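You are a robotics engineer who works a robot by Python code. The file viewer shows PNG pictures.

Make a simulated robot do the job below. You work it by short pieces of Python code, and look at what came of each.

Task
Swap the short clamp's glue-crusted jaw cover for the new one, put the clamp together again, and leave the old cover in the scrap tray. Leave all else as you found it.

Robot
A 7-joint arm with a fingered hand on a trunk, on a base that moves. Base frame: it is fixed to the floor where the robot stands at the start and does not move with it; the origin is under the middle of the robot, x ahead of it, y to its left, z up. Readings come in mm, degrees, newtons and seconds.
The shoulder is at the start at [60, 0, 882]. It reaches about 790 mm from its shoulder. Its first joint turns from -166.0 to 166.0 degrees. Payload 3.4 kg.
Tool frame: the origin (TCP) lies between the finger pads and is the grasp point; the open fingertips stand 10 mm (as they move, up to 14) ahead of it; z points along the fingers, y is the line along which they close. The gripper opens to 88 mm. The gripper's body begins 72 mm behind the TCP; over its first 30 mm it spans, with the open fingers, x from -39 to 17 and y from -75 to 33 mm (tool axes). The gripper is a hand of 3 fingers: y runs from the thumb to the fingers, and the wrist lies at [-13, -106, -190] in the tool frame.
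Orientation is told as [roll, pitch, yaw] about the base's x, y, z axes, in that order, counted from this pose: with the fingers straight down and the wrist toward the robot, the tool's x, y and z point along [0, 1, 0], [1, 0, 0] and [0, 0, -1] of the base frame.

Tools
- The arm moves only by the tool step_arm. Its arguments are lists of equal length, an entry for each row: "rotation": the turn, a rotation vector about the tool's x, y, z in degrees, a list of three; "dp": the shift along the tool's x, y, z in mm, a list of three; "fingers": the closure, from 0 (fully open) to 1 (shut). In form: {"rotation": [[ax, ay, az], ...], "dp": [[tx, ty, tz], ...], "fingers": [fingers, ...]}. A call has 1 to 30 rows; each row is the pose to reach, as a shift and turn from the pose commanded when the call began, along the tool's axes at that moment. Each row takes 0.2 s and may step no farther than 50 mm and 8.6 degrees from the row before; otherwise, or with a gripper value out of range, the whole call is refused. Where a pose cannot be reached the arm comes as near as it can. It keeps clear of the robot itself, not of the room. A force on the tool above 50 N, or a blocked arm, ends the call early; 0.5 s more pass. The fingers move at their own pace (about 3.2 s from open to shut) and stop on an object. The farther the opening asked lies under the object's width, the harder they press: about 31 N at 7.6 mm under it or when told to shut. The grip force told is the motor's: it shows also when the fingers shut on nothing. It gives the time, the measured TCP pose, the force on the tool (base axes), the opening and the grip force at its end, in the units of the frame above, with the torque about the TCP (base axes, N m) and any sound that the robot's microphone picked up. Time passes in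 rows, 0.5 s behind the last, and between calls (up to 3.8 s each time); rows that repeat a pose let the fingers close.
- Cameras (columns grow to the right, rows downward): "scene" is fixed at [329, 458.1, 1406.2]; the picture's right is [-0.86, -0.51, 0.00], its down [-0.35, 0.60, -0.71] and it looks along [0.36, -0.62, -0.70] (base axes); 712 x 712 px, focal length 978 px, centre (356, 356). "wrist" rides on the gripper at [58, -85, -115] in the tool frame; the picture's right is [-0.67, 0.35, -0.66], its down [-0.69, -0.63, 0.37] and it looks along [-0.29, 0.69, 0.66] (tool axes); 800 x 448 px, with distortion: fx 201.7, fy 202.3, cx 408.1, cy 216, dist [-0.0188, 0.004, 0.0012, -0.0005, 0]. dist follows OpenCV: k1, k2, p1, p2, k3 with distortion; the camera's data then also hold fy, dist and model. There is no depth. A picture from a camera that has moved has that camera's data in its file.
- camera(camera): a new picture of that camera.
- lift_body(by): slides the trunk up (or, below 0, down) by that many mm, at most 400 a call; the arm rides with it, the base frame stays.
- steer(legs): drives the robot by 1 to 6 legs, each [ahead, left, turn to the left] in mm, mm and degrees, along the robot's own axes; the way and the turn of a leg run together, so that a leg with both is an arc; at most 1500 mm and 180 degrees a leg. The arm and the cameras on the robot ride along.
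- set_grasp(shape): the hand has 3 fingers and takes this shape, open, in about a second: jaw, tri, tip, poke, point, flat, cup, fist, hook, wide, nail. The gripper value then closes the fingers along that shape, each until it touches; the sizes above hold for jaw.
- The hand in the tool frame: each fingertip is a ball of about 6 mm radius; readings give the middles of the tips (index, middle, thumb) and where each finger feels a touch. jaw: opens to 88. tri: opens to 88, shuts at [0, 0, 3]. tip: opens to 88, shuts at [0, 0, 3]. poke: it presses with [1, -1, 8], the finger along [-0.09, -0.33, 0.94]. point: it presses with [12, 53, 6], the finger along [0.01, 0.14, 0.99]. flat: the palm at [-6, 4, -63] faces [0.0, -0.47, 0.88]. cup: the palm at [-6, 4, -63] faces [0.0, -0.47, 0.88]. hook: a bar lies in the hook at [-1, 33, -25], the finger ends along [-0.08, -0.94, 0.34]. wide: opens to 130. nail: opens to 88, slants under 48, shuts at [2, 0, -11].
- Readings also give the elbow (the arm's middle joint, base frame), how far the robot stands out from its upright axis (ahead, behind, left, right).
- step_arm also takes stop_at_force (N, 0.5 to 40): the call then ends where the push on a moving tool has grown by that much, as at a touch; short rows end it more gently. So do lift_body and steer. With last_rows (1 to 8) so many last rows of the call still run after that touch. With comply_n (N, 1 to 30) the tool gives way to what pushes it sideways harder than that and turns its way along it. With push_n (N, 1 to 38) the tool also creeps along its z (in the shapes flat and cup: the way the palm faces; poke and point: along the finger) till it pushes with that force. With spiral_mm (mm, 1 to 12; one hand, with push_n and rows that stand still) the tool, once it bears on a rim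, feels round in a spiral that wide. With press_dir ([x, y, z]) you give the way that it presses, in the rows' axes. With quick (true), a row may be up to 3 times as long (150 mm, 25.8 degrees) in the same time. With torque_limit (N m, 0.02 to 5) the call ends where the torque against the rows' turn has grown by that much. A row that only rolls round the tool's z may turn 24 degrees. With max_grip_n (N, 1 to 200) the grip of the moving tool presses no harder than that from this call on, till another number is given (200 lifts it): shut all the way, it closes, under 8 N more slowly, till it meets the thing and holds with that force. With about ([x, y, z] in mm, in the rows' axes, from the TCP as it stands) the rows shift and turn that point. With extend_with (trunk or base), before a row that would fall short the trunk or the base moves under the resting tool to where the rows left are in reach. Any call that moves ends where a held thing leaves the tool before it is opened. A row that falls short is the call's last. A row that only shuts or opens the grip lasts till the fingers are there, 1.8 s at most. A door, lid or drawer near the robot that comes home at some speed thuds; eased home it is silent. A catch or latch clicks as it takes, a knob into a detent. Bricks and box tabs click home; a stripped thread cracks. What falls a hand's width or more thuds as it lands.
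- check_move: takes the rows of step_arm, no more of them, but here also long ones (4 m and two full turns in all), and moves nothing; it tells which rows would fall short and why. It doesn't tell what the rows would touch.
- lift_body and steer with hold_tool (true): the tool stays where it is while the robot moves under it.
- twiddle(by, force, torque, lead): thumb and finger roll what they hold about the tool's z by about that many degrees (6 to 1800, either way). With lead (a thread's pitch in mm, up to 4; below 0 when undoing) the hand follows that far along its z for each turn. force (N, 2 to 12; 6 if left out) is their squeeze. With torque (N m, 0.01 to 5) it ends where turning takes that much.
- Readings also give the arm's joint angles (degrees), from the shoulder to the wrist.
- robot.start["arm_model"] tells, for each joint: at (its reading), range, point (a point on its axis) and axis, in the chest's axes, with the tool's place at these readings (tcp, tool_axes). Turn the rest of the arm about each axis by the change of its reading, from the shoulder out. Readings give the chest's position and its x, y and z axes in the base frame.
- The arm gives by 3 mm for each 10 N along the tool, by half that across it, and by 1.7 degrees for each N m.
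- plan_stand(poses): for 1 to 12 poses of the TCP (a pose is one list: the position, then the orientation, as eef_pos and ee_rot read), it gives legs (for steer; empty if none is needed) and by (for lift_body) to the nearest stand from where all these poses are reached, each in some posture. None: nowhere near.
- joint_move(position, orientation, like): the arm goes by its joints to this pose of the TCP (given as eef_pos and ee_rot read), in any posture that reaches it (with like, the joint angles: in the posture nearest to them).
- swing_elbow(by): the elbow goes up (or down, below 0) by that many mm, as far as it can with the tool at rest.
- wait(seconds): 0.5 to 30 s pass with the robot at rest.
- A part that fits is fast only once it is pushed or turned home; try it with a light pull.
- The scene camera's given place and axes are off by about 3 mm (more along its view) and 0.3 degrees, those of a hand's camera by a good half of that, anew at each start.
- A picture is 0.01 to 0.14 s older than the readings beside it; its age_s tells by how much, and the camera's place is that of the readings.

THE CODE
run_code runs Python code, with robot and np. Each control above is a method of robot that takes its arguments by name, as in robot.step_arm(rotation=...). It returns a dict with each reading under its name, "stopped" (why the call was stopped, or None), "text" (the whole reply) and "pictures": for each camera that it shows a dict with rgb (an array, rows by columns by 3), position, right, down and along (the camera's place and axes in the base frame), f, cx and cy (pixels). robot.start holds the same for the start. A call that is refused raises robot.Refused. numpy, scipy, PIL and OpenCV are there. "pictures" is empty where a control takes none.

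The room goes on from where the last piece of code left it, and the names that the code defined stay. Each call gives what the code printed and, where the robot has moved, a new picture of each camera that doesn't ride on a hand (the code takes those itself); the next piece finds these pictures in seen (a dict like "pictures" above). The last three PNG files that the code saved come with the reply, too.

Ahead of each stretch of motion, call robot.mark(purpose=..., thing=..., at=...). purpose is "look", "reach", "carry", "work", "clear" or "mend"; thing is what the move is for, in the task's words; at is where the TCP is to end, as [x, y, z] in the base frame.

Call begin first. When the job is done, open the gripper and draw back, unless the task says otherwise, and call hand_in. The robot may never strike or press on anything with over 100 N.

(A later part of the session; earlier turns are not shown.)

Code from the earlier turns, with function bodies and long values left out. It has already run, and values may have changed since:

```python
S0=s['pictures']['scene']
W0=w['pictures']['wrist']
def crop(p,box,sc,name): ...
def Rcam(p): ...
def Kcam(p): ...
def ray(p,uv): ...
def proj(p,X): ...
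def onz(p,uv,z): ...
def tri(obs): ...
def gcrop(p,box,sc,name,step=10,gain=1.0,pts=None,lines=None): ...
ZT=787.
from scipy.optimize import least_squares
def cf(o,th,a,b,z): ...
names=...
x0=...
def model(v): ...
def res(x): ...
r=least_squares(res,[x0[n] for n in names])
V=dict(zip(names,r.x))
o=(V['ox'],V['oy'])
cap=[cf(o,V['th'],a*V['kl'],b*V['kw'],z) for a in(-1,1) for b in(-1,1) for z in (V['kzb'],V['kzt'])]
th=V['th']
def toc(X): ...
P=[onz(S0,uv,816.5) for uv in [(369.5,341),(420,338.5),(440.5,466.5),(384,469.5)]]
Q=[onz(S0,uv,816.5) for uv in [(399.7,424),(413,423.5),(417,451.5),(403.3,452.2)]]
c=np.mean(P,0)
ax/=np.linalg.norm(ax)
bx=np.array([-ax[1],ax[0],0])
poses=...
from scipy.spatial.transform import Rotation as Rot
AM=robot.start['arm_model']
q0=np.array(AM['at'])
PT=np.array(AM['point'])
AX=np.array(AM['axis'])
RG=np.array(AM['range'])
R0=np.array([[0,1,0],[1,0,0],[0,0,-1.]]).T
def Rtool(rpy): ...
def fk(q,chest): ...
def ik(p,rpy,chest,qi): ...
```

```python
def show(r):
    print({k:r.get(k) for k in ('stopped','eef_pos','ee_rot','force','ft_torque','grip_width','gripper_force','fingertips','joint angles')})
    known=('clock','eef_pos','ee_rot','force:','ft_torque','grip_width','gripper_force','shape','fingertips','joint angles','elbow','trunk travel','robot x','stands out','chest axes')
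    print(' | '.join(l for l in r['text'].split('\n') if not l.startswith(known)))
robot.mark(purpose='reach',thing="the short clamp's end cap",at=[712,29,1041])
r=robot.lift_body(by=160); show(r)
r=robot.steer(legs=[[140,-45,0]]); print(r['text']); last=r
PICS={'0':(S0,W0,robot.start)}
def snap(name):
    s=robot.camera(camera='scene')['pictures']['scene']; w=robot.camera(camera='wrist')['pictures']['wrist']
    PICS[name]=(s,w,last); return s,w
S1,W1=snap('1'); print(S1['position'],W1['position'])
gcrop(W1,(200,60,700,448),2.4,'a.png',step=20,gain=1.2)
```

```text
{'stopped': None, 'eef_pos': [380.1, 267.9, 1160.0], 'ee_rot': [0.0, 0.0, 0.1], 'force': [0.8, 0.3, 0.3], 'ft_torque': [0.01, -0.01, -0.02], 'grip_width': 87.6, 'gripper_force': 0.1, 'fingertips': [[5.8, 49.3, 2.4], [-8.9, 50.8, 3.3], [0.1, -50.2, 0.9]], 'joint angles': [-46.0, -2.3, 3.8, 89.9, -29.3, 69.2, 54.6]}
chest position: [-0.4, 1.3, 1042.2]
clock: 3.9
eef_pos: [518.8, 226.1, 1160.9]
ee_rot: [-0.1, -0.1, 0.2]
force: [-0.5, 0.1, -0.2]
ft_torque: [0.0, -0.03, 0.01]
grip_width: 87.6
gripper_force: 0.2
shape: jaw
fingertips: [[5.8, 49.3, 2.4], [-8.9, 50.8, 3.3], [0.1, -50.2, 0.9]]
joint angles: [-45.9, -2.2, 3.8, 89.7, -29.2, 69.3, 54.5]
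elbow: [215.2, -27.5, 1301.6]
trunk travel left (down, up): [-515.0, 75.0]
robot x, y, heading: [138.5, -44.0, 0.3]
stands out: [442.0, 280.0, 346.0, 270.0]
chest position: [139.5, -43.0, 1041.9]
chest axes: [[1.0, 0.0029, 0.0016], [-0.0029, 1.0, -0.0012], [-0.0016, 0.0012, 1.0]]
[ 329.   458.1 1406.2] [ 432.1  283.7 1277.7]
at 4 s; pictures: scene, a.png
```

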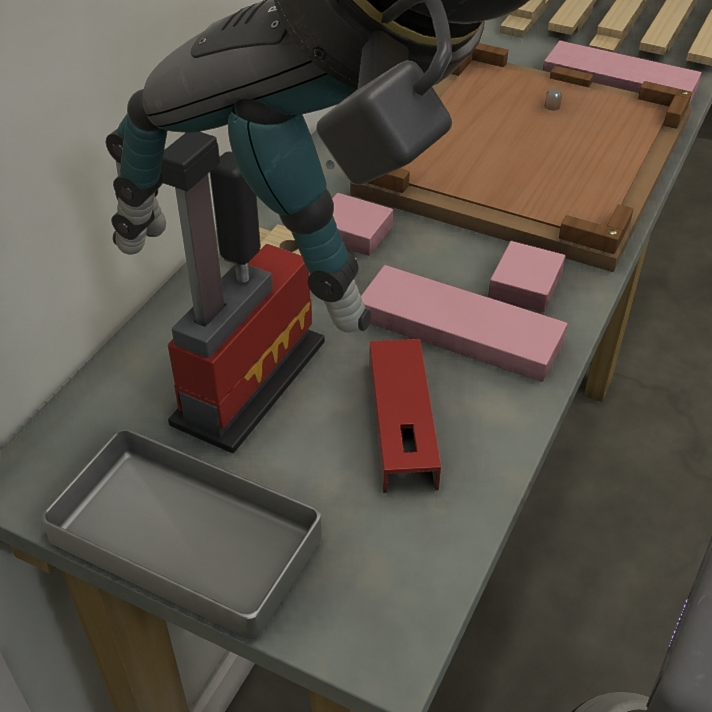

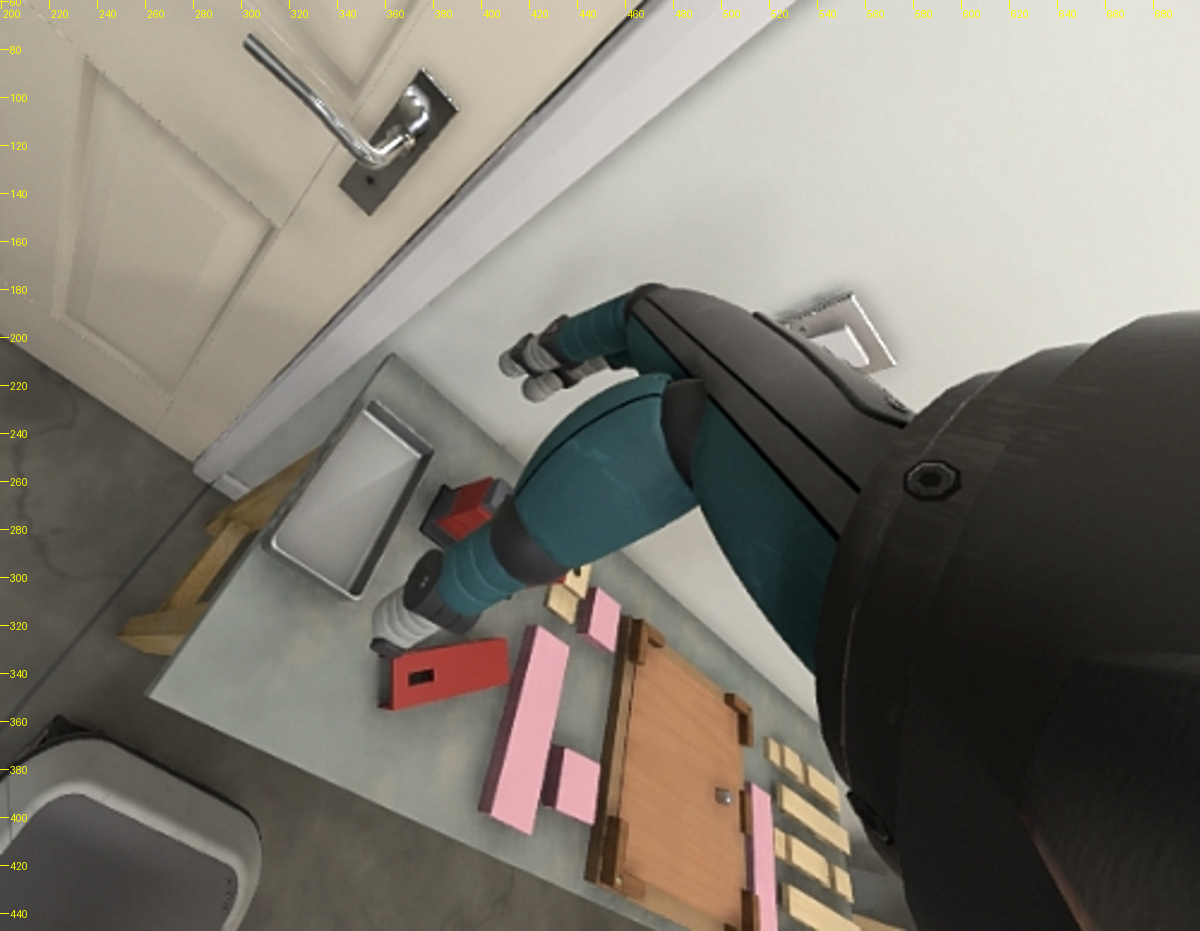

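```python
from scipy.spatial.transform import Slerp
from scipy.ndimage import gaussian_filter1d
FING=0.0
def clos(w): return float(np.clip(1-w/88.,0,1))
def rows_for(way,rpy=None,f=None,step=32,blend=12,n=None,frange=(0,1),rrange=(0,1)):
    p0=np.array(last['eef_pos']);Ra=Rtool(last['ee_rot']); Rb=Ra if rpy is None else Rtool(rpy)
    W=np.array([p0]+[np.array(w,float) for w in way]); L=np.r_[0,np.cumsum(np.linalg.norm(np.diff(W,axis=0),axis=1))]
    m=max(int(L[-1]),2)+1; s=np.linspace(0,L[-1],m); P=np.stack([np.interp(s,L,W[:,i]) for i in range(3)],1)
    if len(way)>1 and blend:
        k=min(4*blend,m-1); E=np.vstack([2*P[0]-P[k:0:-1],P,2*P[-1]-P[-2:-k-2:-1]]); P=gaussian_filter1d(E,blend,axis=0)[k:-k]
    rv=Rot.from_matrix(Ra.T@Rb).as_rotvec(degrees=True)
    if n is None: n=int(min(30,max(2,np.ceil(1.5*L[-1]/step),np.ceil(1.5*np.linalg.norm(rv)/7.5/(rrange[1]-rrange[0])))))
    t=np.arange(1,n+1)/n; u=3*t**2-2*t**3
    X=np.stack([np.interp(u*L[-1],s,P[:,i]) for i in range(3)],1); X[-1]=W[-1]
    ur=np.clip((u-rrange[0])/(rrange[1]-rrange[0]),0,1); uf=np.clip((u-frange[0])/(frange[1]-frange[0]),0,1)
    f=FING if f is None else f
    return dict(rotation=(ur[:,None]*rv).tolist(),dp=((X-p0)@Ra).tolist(),fingers=(FING+(f-FING)*uf).tolist())
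def go(way,rpy=None,f=None,step=32,blend=12,n=None,frange=(0,1),rrange=(0,1),**kw):
    global last,FING
    a=rows_for(way,rpy,f,step,blend,n,frange,rrange); last=robot.step_arm(**a,**kw); FING=a['fingers'][-1]; show(last); return last
def rel(d,n=2,f=None,rot=(0,0,0),**kw):
    # shift d and turn rot in base axes from the commanded pose
    global last,FING
    Ra=Rtool(last['ee_rot']); u=np.arange(1,n+1)[:,None]/n; f=FING if f is None else f
    last=robot.step_arm(rotation=(u*(np.array(rot,float)@Ra)).tolist(),dp=(u*(np.array(d,float)@Ra)).tolist(),fingers=[f]*n,**kw); FING=f; show(last); return last
go([[705,36,1105],[712,29,1075]],[0,0,2],f=clos(50),step=42)
S2,W2=snap('2')
gcrop(W2,(220,180,480,448),4,'a.png',step=20,gain=1.5,pts=proj(W2,cap))
gcrop(S2,(110,20,300,220),5,'b.png',step=20,gain=1.5)
```

```text
{'stopped': None, 'eef_pos': [710.5, 27.3, 1075.4], 'ee_rot': [0.0, 0.2, 2.1], 'force': [0.6, -0.8, -0.3], 'ft_torque': [0.01, 0.01, 0.01], 'grip_width': 48.9, 'gripper_force': 0.1, 'fingertips': [[4.8, 29.4, 4.3], [-9.2, 31.2, 2.6], [-0.1, -30.1, 3.0]], 'joint angles': [-19.3, 15.0, -14.3, 85.4, 1.3, 43.3, 4.1]}
joints allow a turn about the tool's z of: [90.0, -80.0] | chest position: [139.0, -43.4, 1040.8]
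at 7 s; pictures: scene, a.png, b.png
```

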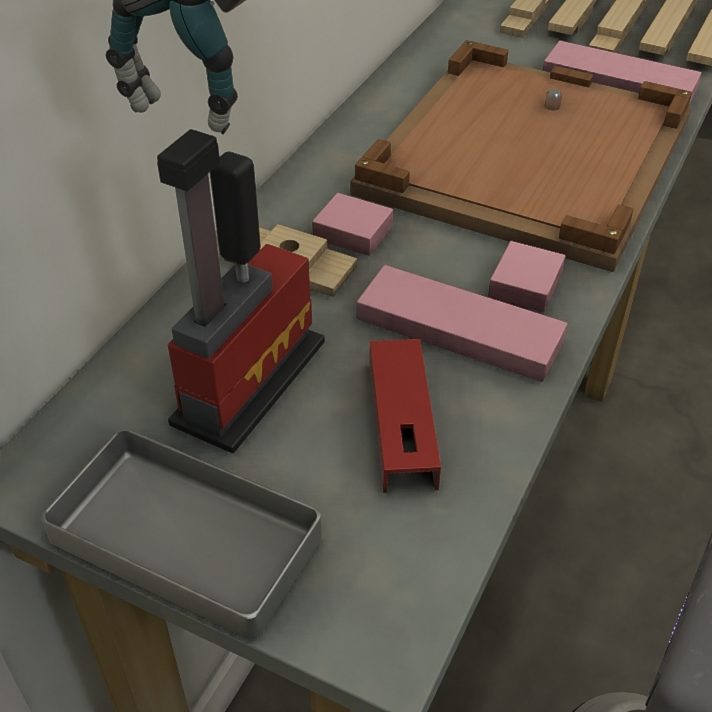

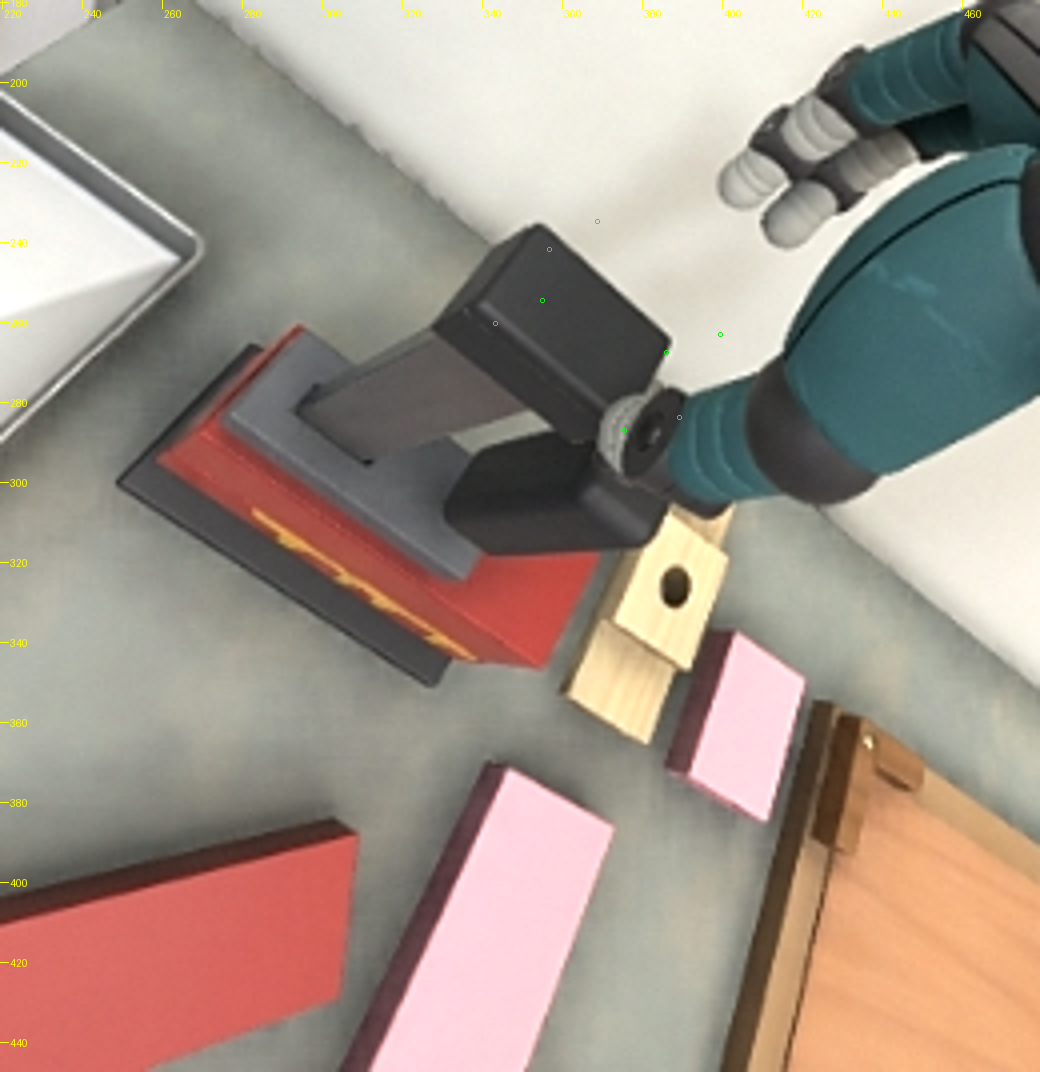

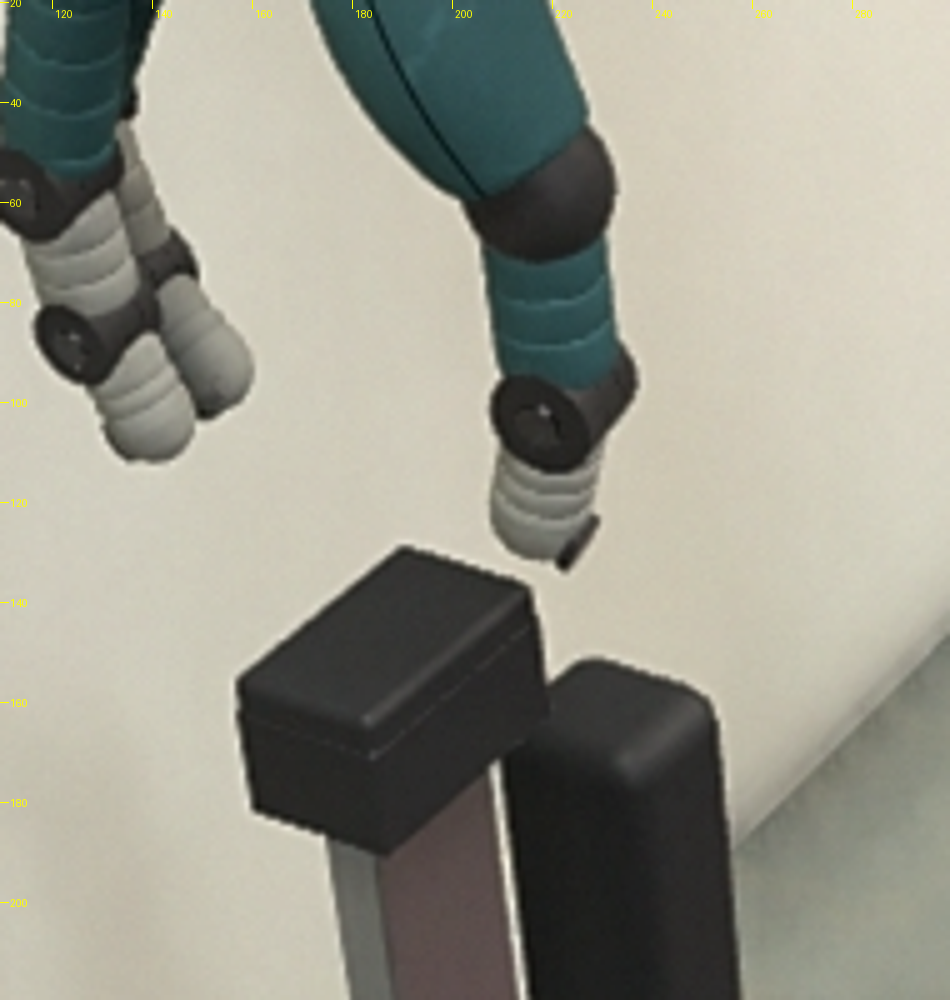

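```python
def tips(r): return np.array(r['eef_pos'])+np.array(r['fingertips'])@Rtool(r['ee_rot']).T
for k in '012':
    s,w,r=PICS[k]; print(k,proj(s,tips(r)).tolist(),proj(w,tips(r)))
gcrop(S1,(95,180,385,350),4,'a.png',step=20,gain=1.5,pts=proj(S1,tips(PICS['1'][2])))
gcrop(S2,(110,60,260,200),7,'b.png',step=10,gain=1.5,pts=proj(S2,tips(last)))
allp=[cf(o,th,*m) for m,uv in model(V)]
gcrop(W2,(240,205,440,365),6,'c.png',step=10,gain=1.8,pts=list(proj(W2,tips(last)))+list(proj(W2,allp)))
```

```text
0 [[369.05861951042255, 677.6786366236729], [382.19734853105666, 651.088741063966], [585.9248468782821, 778.9472315118308]] [[414.5 208.8]
 [424.5 218.9]
 [367.8 316.5]]
1 [[131.2451198598879, 246.78161207001605], [151.44975494896582, 228.4647831401188], [348.4284417645891, 318.9182178267912]] [[412.  209.4]
 [422.1 219.4]
 [364.1 317.2]]
2 [[145.2669644058174, 108.69924311034887], [155.49124498581816, 96.17491870107028], [224.54886252278484, 126.01238522524156]] [[405.1 226.4]
 [417.7 235.1]
 [378.8 291. ]]
at 7 s; pictures: a.png, b.png, c.png
```

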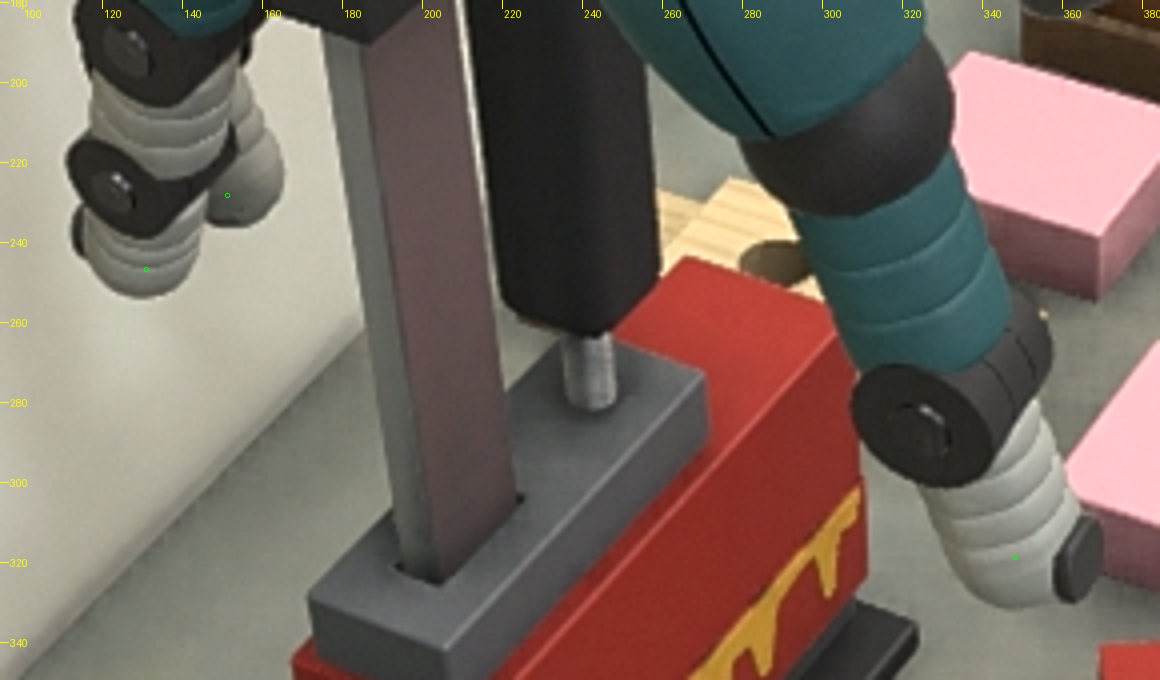

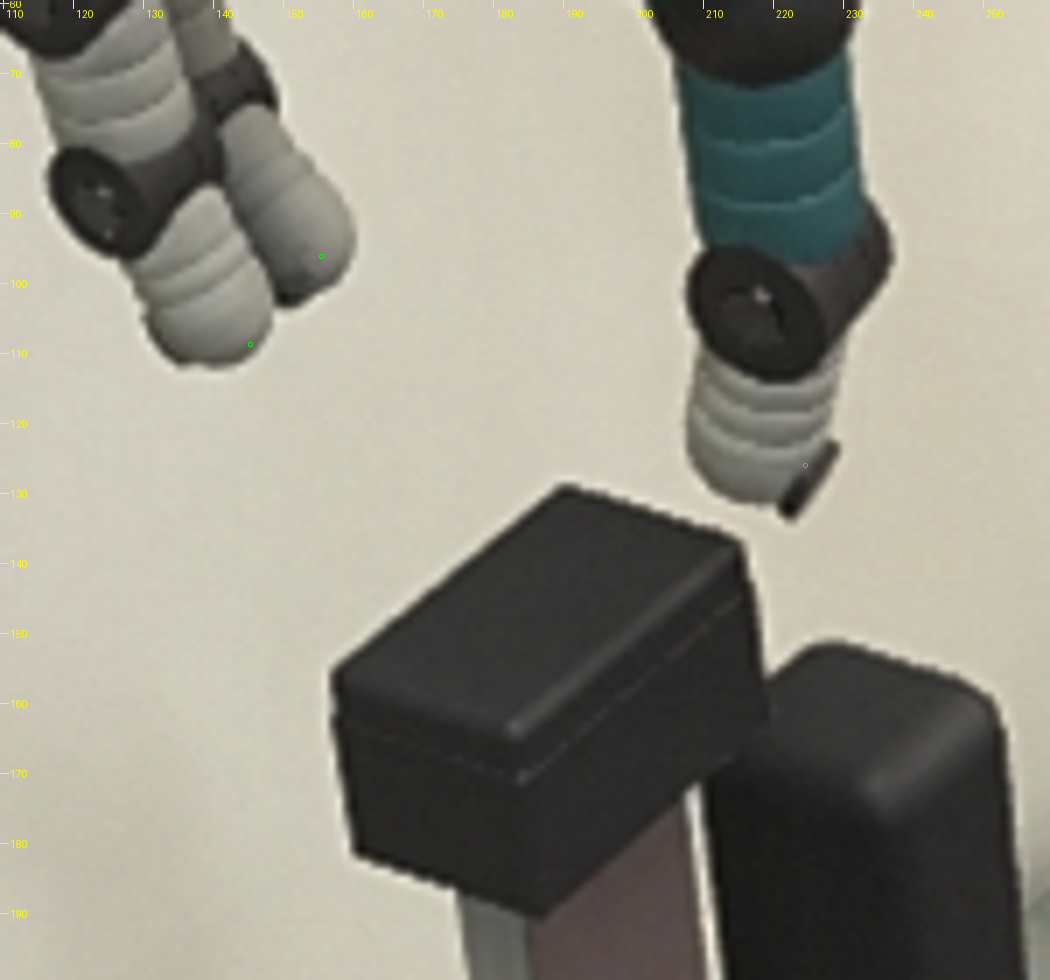

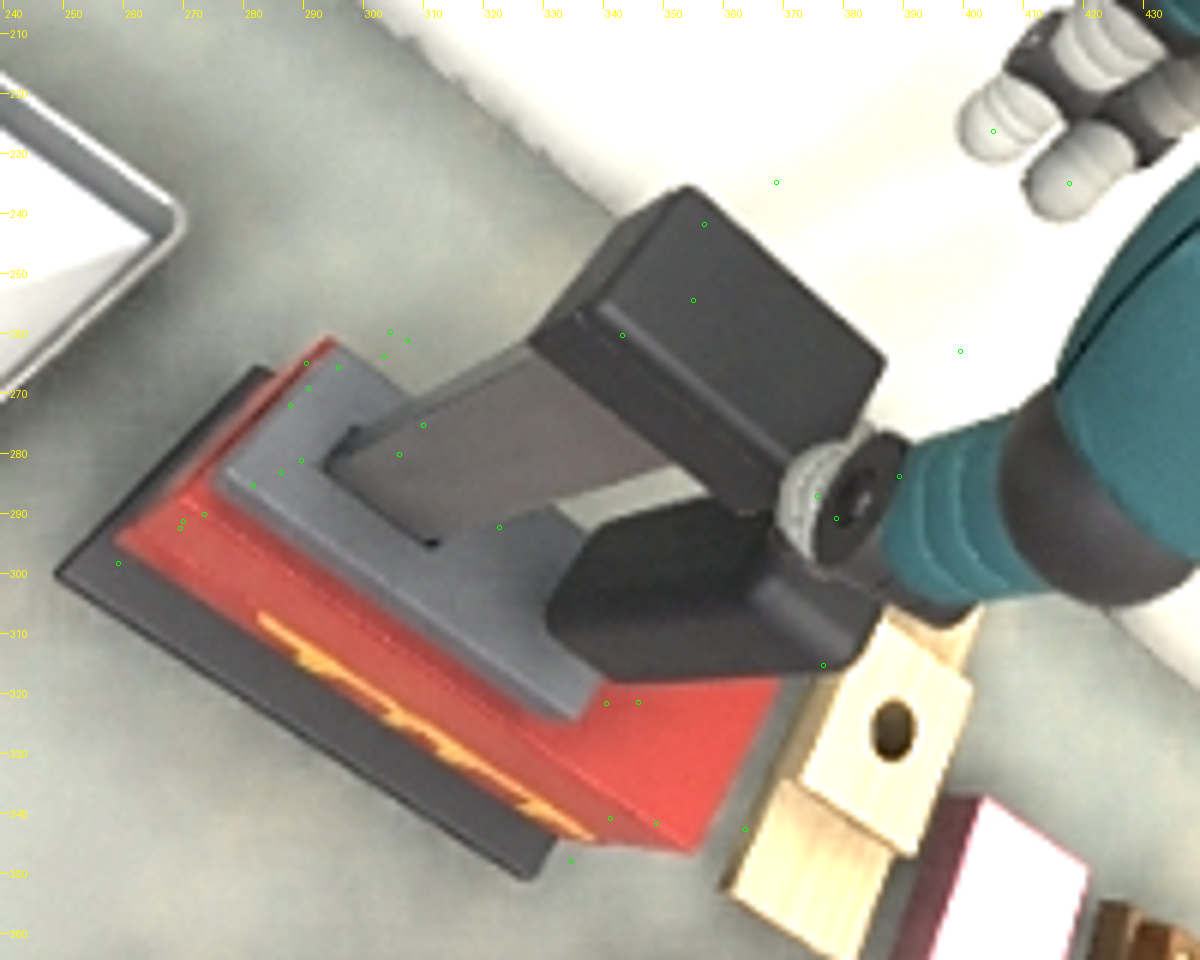

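```python
for k in '012':
    s,w,r=PICS[k]; R=Rtool(r['ee_rot']); print(k,(w['position']-r['eef_pos'])@R, np.round(Rcam(w)@R,4).tolist())
x=robot.camera(camera='wrist'); print(x['text'],x.keys(),{k:v for k,v in x['pictures']['wrist'].items() if k!='rgb'},W2['position'])
gcrop(W1,(345,295,475,415),8,'a.png',step=10,gain=1.2)
gcrop(W2,(270,295,450,448),6,'b.png',step=10,gain=1.2)
gcrop(S0,(255,160,425,305),6,'c.png',step=10,gain=1.2)
```

```text
0 [  59.1  -87.1 -115.2] [[-0.6694, 0.348, -0.6564], [-0.6851, -0.6308, 0.3642], [-0.2873, 0.6935, 0.6607]]
1 [  57.7  -86.3 -117.1] [[-0.6707, 0.3474, -0.6554], [-0.6846, -0.6302, 0.3664], [-0.2857, 0.6944, 0.6604]]
2 [  58.6  -84.5 -115.1] [[-0.6689, 0.3489, -0.6563], [-0.6864, -0.629, 0.3651], [-0.2855, 0.6946, 0.6604]]
taken dict_keys(['stopped', 'text', 'taken', 'pictures']) {'position': array([ 624.3,   82.8, 1190.8]), 'right': array([ 0.4, -0.7,  0.7]), 'down': array([-0.6, -0.7, -0.4]), 'along': array([ 0.7, -0.3, -0.7]), 'f': 201.7, 'cx': 408.1, 'cy': 216.0, 'fy': 202.3, 'dist': array([-0.,  0.,  0., -0.,  0.]), 'model': 'radial', 'age_s': 0.026} [ 624.3   82.8 1190.8]
at 7 s; pictures: a.png, b.png, c.png
```

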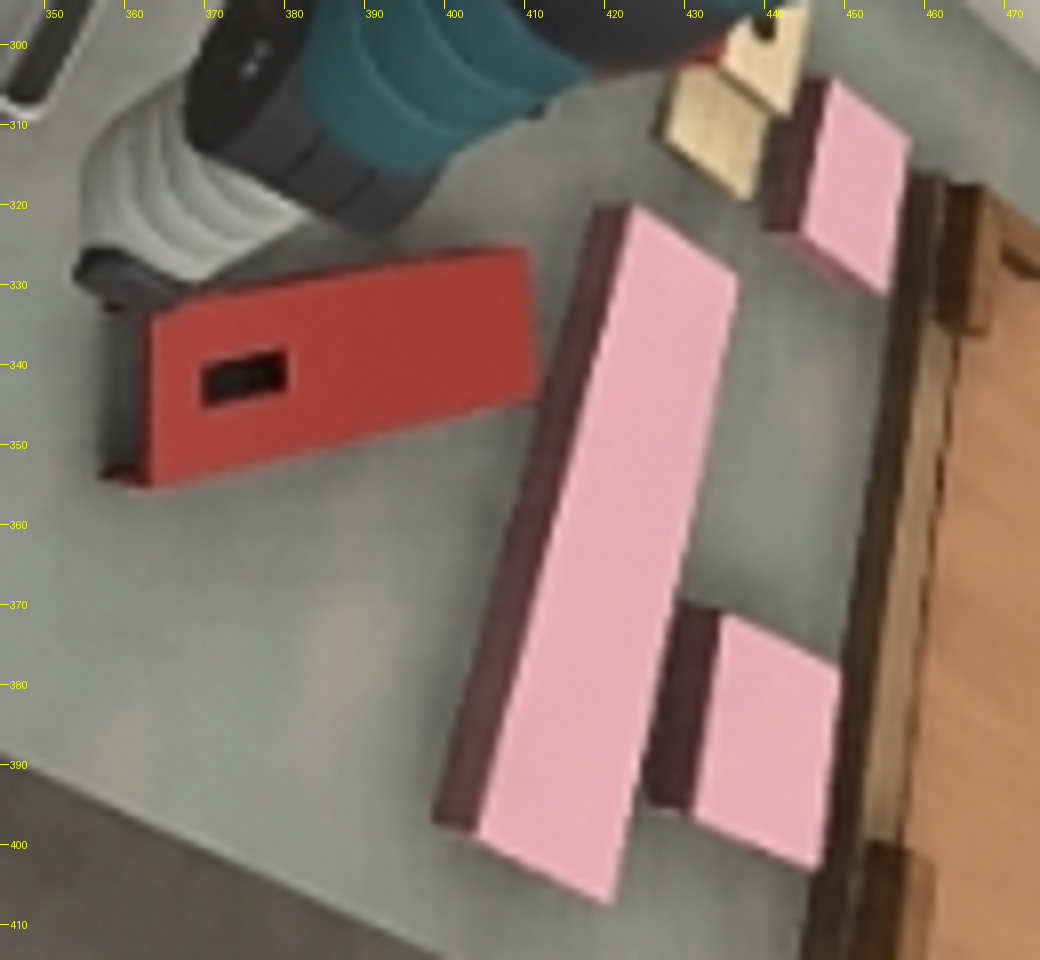

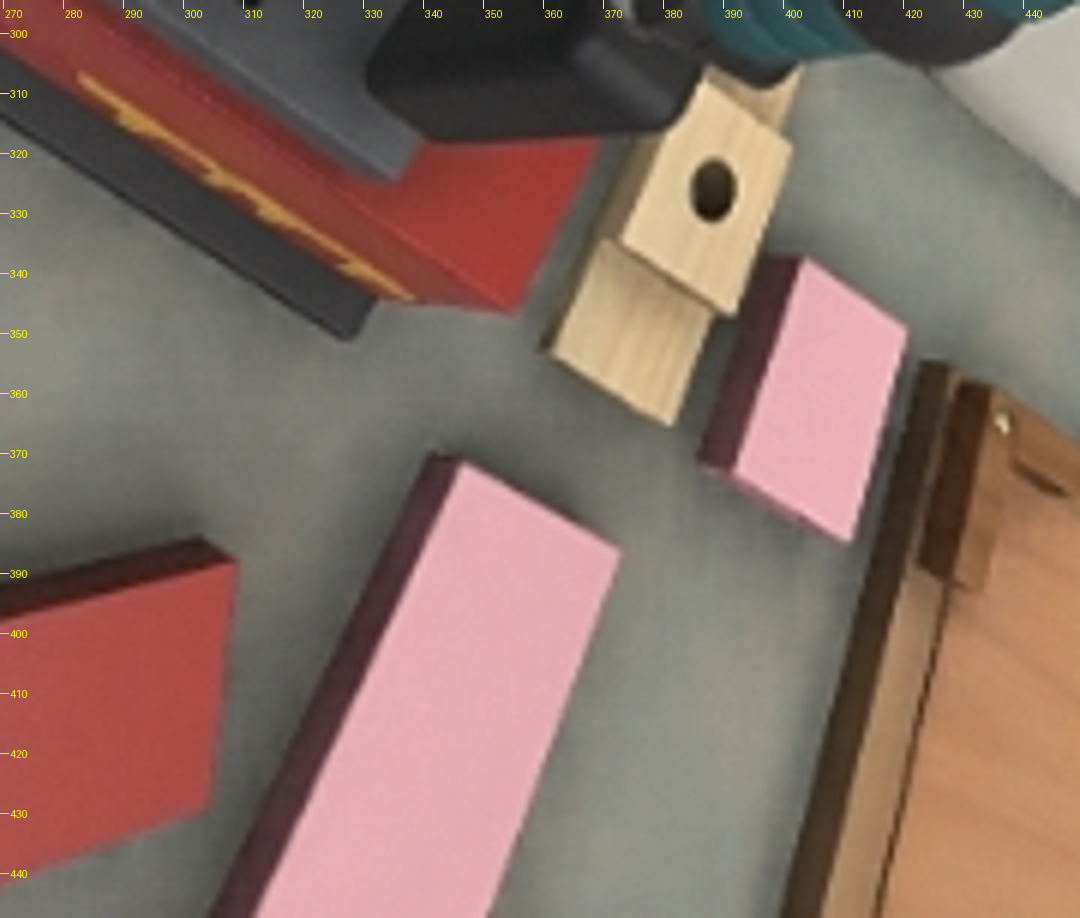

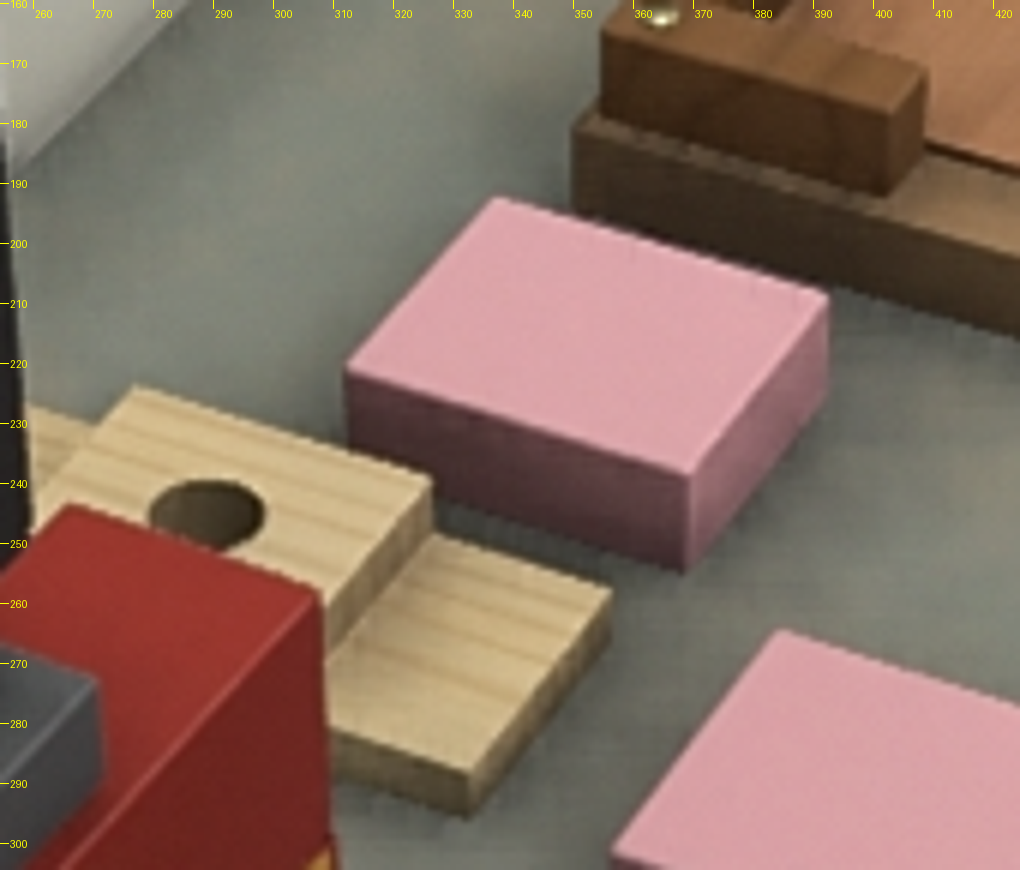

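```python
LM={'p_nr':{'S':(545.5,364),'0':(484.3,347),'1':(403.8,398.6)},'p_fr':{'S':(567,323),'0':(497.5,357.5),'1':(420.8,407.8)},
'p_nl':{'S':(356.3,301),'0':(487.5,279),'1':(423.7,319.7),'2':(346.3,371)},'p_fl':{'S':(384.3,264),'1':(437,328.7),'2':(373,386.2)},
's_fr':{'S':(565,254.5),'0':(516.2,358),'1':(447,403.7)},'s_nl':{'S':(490,279.5),'0':(503,326.7),'1':(434.8,370.7)},
'q_nl':{'S':(311.5,220.5),'1':(448.7,304),'2':(403.5,337)},'q_fl':{'S':(337,191.8),'1':(458.3,312),'2':(420.8,349.3)},'q_fr':{'S':(392.8,208.3),'1':(455.2,331.7),'2':(411,385.2)},'q_nr':{'S':(369.3,238.3),'1':(444.5,323.5),'2':(391.3,373.3)},
'hole':{'S':(288.9,245.2),'2':(388.2,326.1)},'w1':{'S':(356.5,257.7),'2':(381.3,365.7),'1':(438.3,319.8)},
'c_fr':{'S':(420,338.5),'0':(483,298.3),'1':(412,344.3),'2':(304.3,428.7)},'c_fl':{'S':(369.5,341),'0':(479,280.3),'1':(410.5,325.5),'2':(309,387.7)},
'c_nr':{'S':(440.5,466.5),'0':(449.5,300.5),'1':(363,355.8)},'c_nl':{'S':(384,469.5),'1':(363.3,333.8)}}
TIPS={'1':[(130.3,239.5),(152,222.5),(347.3,316.5)],'2':[(139.5,103.2),(151.3,93.3),(217.8,121.3)]}
TIPW={'2':[(405.2,225.6),(416,235.3),None]}
def modelS(v): return [((m[0],m[1],v['zt'] if m[2]==ZT else m[2]),uv) for m,uv in model(v)]
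def modelW(v): return {'2':[((v['ba0'],-v['bw'],v['zt']),(248,300)),((v['ba1'],-v['bw'],v['zt']+4),(327.3,351.7)),((v['ba0'],v['bw'],v['zt']),(281.7,265)),
  ((v['ca0'],v['jw'],v['jzt']),(294.5,260.2)),((v['ca1'],-v['jw'],v['jzt']),(355,346.8)),((v['ca0'],-v['cw'],v['czb']),(258.3,294.5)),((v['ga1'],-v['gw'],v['gzt']),(335.5,324.7)),((v['ga0'],-v['gw'],v['gzt']),(277.5,283)),
  ((-v['kl'],v['kw'],v['kzt']),(354.5,234.5)),((v['kl'],v['kw'],v['kzt']),(388,264.5)),((-v['kl'],-v['kw'],v['kzt']),(339,255)),((-v['kl'],-v['kw'],v['kzb']),(327,261.3)),((-v['kl'],v['kw'],v['kzb']),(343,241))]}
MP=np.array([58.3,-85.4,-115.4]); MR=Rot.from_matrix(np.array([[-0.6697,0.3481,-0.656],[-0.6854,-0.63,0.3652],[-0.2862,0.6942,0.6605]])).as_matrix()
rv=lambda d:Rot.from_rotvec(np.radians(d)).as_matrix()
def pj(p,X):
    c=(np.atleast_2d(X)-p['position'])@Rcam(p).T; x=c[:,0]/c[:,2]; y=c[:,1]/c[:,2]
    if 'dist' in p:
        k1,k2,p1,p2,k3=p['dist']; r2=x*x+y*y; g=1+k1*r2+k2*r2*r2
        x,y=x*g+2*p1*x*y+p2*(r2+2*x*x),y*g+p1*(r2+2*y*y)+2*p2*x*y
    return np.stack([p['f']*x+p['cx'],p.get('fy',p['f'])*y+p['cy']],1)
def mk(p,pos,R): 
    q=dict(p); q.update(position=pos,right=R[0],down=R[1],along=R[2]); return q
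def BA(keys,odo=4.):
    nm=names+['zt']; lm=list(LM)
    X0=np.concatenate([np.zeros(15+6*len(keys)),[V.get(n,ZT) for n in nm],np.concatenate([tri([(S0 if k=='S' else PICS[k][1],uv) for k,uv in LM[l].items()])[0] for l in lm])])
    def un(x):
        Ro=rv([0,0,x[14]]); to=np.array([x[12],x[13],0])
        C={'S':mk(S0,Ro@(S0['position']+x[0:3])+to,Rcam(S0)@rv(x[3:6]).T@Ro.T)}; T={}; pr=[x[0:3]/3,x[3:6]/.3,x[6:9]/1.7,x[9:12]/.2,x[12:14]/odo,[x[14]/(odo/12)]]
        for i,k in enumerate(keys):
            d=x[15+6*i:21+6*i]; s,w,r=PICS[k]; p=np.array(r['eef_pos'])+d[:3]; R=rv(d[3:])@Rtool(r['ee_rot'])
            pr+=[d[:3]/.8,d[3:]/.1,(p+R@MP-w['position'])/.8,Rot.from_matrix(Rcam(w).T@MR@R.T).as_rotvec(degrees=True)/.1]
            if k=='0': p=Ro@p+to;R=Ro@R
            T[k]=(p,R); C[k]=mk(w,p+R@(MP+x[6:9]),MR@rv(x[9:12]).T@R.T)
        j=15+6*len(keys); return C,T,dict(zip(nm,x[j:j+len(nm)])),dict(zip(lm,x[j+len(nm):].reshape(-1,3))),pr
    def f(x):
        C,T,v,L,e=un(x); oo=(v['ox'],v['oy'])
        for l in lm:
            for k,uv in LM[l].items(): e.append((pj(C[k],L[l])[0]-uv)/.4)
        for k,ml in list(modelW(v).items())+[('S',modelS(v))]: e.append(((pj(C[k],np.array([cf(oo,v['th'],*m) for m,_ in ml]))-np.array([u for _,u in ml]))/.5).ravel())
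        for D,cam in((TIPS,'S'),(TIPW,None)):
            for k,l in D.items():
                for t,uv in zip(PICS[k][2]['fingertips'],l):
                    if uv: e.append((pj(C[cam or k],T[k][0]+T[k][1]@t)[0]-uv)/(1.3 if cam else .6))
        return np.concatenate(e)
    r=least_squares(f,X0,x_scale='jac'); sd=np.sqrt(np.diag(np.linalg.inv(r.jac.T@r.jac))); j=15+6*len(keys)
    print('rms',np.sqrt(np.mean(r.fun**2)),np.abs(r.fun).max(),np.round(r.x[:15],2).tolist(),'sd o',sd[j:j+2],sd[j+len(nm)-1]); print(np.round(r.x[15:j].reshape(-1,6),2).tolist())
    return un(r.x)[:4]+(r.x,)
for odo in (0.1,4):
    C,T,VB,L,XB=BA('012',odo); print({k:round(float(v),1) for k,v in VB.items()},np.degrees(VB['th']))
print(L)
```

```text
rms 0.5521848494149494 1.843465942805682 [1.11, -0.62, -1.33, 0.08, 0.22, -0.15, 0.96, -0.74, -1.82, 0.02, -0.16, -0.03, -0.01, -0.0, -0.0] sd o [0.9 0.8] 1.4654894323330254
[[-1.11, 0.16, 0.02, -0.05, 0.01, -0.05], [-0.77, -0.38, 0.69, 0.05, -0.02, -0.05], [0.98, 0.46, -0.06, -0.01, -0.01, 0.06]]
{'ox': 699.2, 'oy': 41.0, 'th': -1.5, 'ba0': -33.8, 'ba1': 114.5, 'bw': 31.7, 'ca0': -29.7, 'ca1': 109.6, 'cw': 21.3, 'czb': 820.8, 'czt': 849.6, 'jw': 20.4, 'jzt': 894.8, 'ga0': -27.2, 'ga1': 62.3, 'gw': 15.4, 'gzt': 911.1, 'kl': 18.6, 'kw': 10.6, 'kzb': 1036.8, 'kzt': 1057.1, 'bl': 13.2, 'bt': 3.7, 'fw': 18.0, 'fzb': 810.1, 'zt': 801.1} -88.2194193290995
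rms 0.5485059639923158 1.779032530419744 [0.97, -0.34, -1.22, 0.08, 0.23, -0.05, 0.82, -0.67, -1.76, 0.04, -0.16, -0.08, -0.72, -0.0, -0.08] sd o [0.9 0.8] 1.6564743416096703
[[-0.91, 0.34, -0.04, -0.04, 0.0, -0.02], [-0.91, -0.49, 0.72, 0.04, -0.01, -0.06], [0.93, 0.38, -0.05, -0.02, -0.01, 0.06]]
{'ox': 699.2, 'oy': 40.8, 'th': -1.5, 'ba0': -33.7, 'ba1': 114.6, 'bw': 31.8, 'ca0': -29.6, 'ca1': 109.7, 'cw': 21.3, 'czb': 820.6, 'czt': 849.4, 'jw': 20.4, 'jzt': 894.6, 'ga0': -27.2, 'ga1': 62.3, 'gw': 15.4, 'gzt': 911.0, 'kl': 18.6, 'kw': 10.6, 'kzb': 1036.7, 'kzt': 1057.0, 'bl': 13.2, 'bt': 3.7, 'fw': 18.0, 'fzb': 809.9, 'zt': 800.9} -88.18923526320917
{'p_nr': array([ 484.1, -125.3,  822.5]), 'p_fr': array([ 487.3, -182.7,  822.2]), 'p_nl': array([ 662.2, -114.7,  821.3]), 'p_fl': array([ 665.9, -173.2,  821.5]), 's_fr': array([ 524.2, -271. ,  822.9]), 's_nl': array([ 570.4, -201.8,  822.6]), 'q_nl': array([ 761.2, -196.8,  820.7]), 'q_fl': array([ 764.8, -251.5,  820.5]), 'q_fr': array([ 700.3, -252.8,  822.8]), 'q_nr': array([ 696.8, -199.1,  822.2]), 'hole': array([ 757.9, -150.8,  822.2]), 'w1': array([ 699.4, -179.5,  811. ]), 'c_fr': array([587.2, -94.7, 827.5]), 'c_fl': array([622.8, -69.8, 827.8]), 'c_nr': array([508.1,  23.5, 829.9]), 'c_nl': array([543.3,  47.1, 829.5])}
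at 7 s; pictures: none, as the robot has not moved
```

```python
V=VB; o=(V['ox'],V['oy']); th=V['th']
CMD=[np.array([711.5,27.8,1075.3]),Rtool([0,0.17,2.13])]; LOG=[]
def rpy_of(R): return Rot.from_matrix(R@R0.T).as_euler('xyz',degrees=True)
def rows_for(way,rpy=None,f=None,step=32,blend=12,n=None,frange=(0,1),rrange=(0,1)):
    p0,Ra=CMD; Rb=Ra if rpy is None else Rtool(rpy)
    W=np.array([p0]+[np.array(w,float) for w in way]); L=np.r_[0,np.cumsum(np.linalg.norm(np.diff(W,axis=0),axis=1)+1e-6)]
    m=max(int(L[-1]),2)+1; s=np.linspace(0,L[-1],m); P=np.stack([np.interp(s,L,W[:,i]) for i in range(3)],1)
    if len(way)>1 and blend:
        k=min(4*blend,m-1); E=np.vstack([2*P[0]-P[k:0:-1],P,2*P[-1]-P[-2:-k-2:-1]]); P=gaussian_filter1d(E,blend,axis=0)[k:-k]
    r_=Rot.from_matrix(Ra.T@Rb).as_rotvec(degrees=True)
    if n is None: n=int(min(30,max(2,np.ceil(1.5*L[-1]/step),np.ceil(1.5*np.linalg.norm(r_)/7.5/(rrange[1]-rrange[0])))))
    t=np.arange(1,n+1)/n; u=3*t**2-2*t**3
    X=np.stack([np.interp(u*L[-1],s,P[:,i]) for i in range(3)],1); X[-1]=W[-1]
    ur=np.clip((u-rrange[0])/(rrange[1]-rrange[0]),0,1); uf=np.clip((u-frange[0])/(frange[1]-frange[0]),0,1)
    f=FING if f is None else f
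    return dict(rotation=(ur[:,None]*r_).tolist(),dp=((X-p0)@Ra).tolist(),fingers=(FING+(f-FING)*uf).tolist())
def run(a,**kw):
    global last,FING,CMD
    last=robot.step_arm(**a,**kw); FING=a['fingers'][-1]
    CMD=[CMD[0]+CMD[1]@a['dp'][-1],CMD[1]@rv(a['rotation'][-1])]
    e=np.r_[np.array(last['eef_pos'])-CMD[0],np.array(last['ee_rot'])-rpy_of(CMD[1])]
    show(last); print('cmd',CMD[0],'meas-cmd',np.round(e,2).tolist()); LOG.append((CMD[0].copy(),e,last))
    if last['stopped'] or 'push_n' in kw: CMD[0][2]=last['eef_pos'][2]; print('z resynced')
    return last
def go(way,rpy=None,f=None,step=32,blend=12,n=None,frange=(0,1),rrange=(0,1),**kw): return run(rows_for(way,rpy,f,step,blend,n,frange,rrange),**kw)
def rel(d,n=2,f=None,rot=(0,0,0),hold=0,**kw):
    Ra=CMD[1]; u=np.r_[np.arange(1,n+1)/n,np.ones(hold)][:,None]; f=FING if f is None else f
    return run(dict(rotation=(u*(np.array(rot,float)@Ra)).tolist(),dp=(u*(np.array(d,float)@Ra)).tolist(),fingers=[f]*len(u)),**kw)
robot.mark(purpose='reach',thing="the short clamp's end cap",at=[699.3,41.5,1049])
go([[700,41,1068],[699.3,41.5,1049]],[0,0,1.8],blend=4,step=12)
S3,W3=snap('3')
def wc(w,r):
    R=Rtool(r['ee_rot']); R2=Rcam(w).T@MR; R=Rot.from_matrix([R,R2]).mean().as_matrix()
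    p=(np.array(r['eef_pos'])+w['position']-R@MP)/2
    return mk(w,p+R@(MP+XB[6:9]),MR@rv(XB[9:12]).T@R.T)
cap=[cf(o,th,a*V['kl'],b*V['kw'],z) for a in(-1,1) for b in(-1,1) for z in (V['kzb'],V['kzt'])]
gcrop(W3,(260,190,460,360),6,'a.png',step=10,gain=1.8,pts=pj(wc(W3,last),np.array(cap)))
gcrop(S3,(130,90,280,230),6,'b.png',step=10,gain=1.5,pts=pj(C['S'],tips(last)))
```

```text
{'stopped': None, 'eef_pos': [698.8, 40.4, 1048.6], 'ee_rot': [-0.1, 0.0, 1.6], 'force': [0.1, -0.1, -0.2], 'ft_torque': [0.02, -0.01, 0.03], 'grip_width': 50.2, 'gripper_force': 0.0, 'fingertips': [[5.2, 31.1, 4.5], [-9.2, 31.2, 2.6], [-0.3, -30.7, 2.6]], 'joint angles': [-22.0, 13.3, -14.4, 92.5, -2.1, 38.0, 8.9]}
joints allow a turn about the tool's z of: [100.0, -100.0] | chest position: [138.9, -43.4, 1040.8]
cmd [ 699.3   41.5 1049. ] meas-cmd [-0.5, -1.1, -0.4, -0.1, 0.0, -0.2]
at 9 s; pictures: scene, a.png, b.png
```

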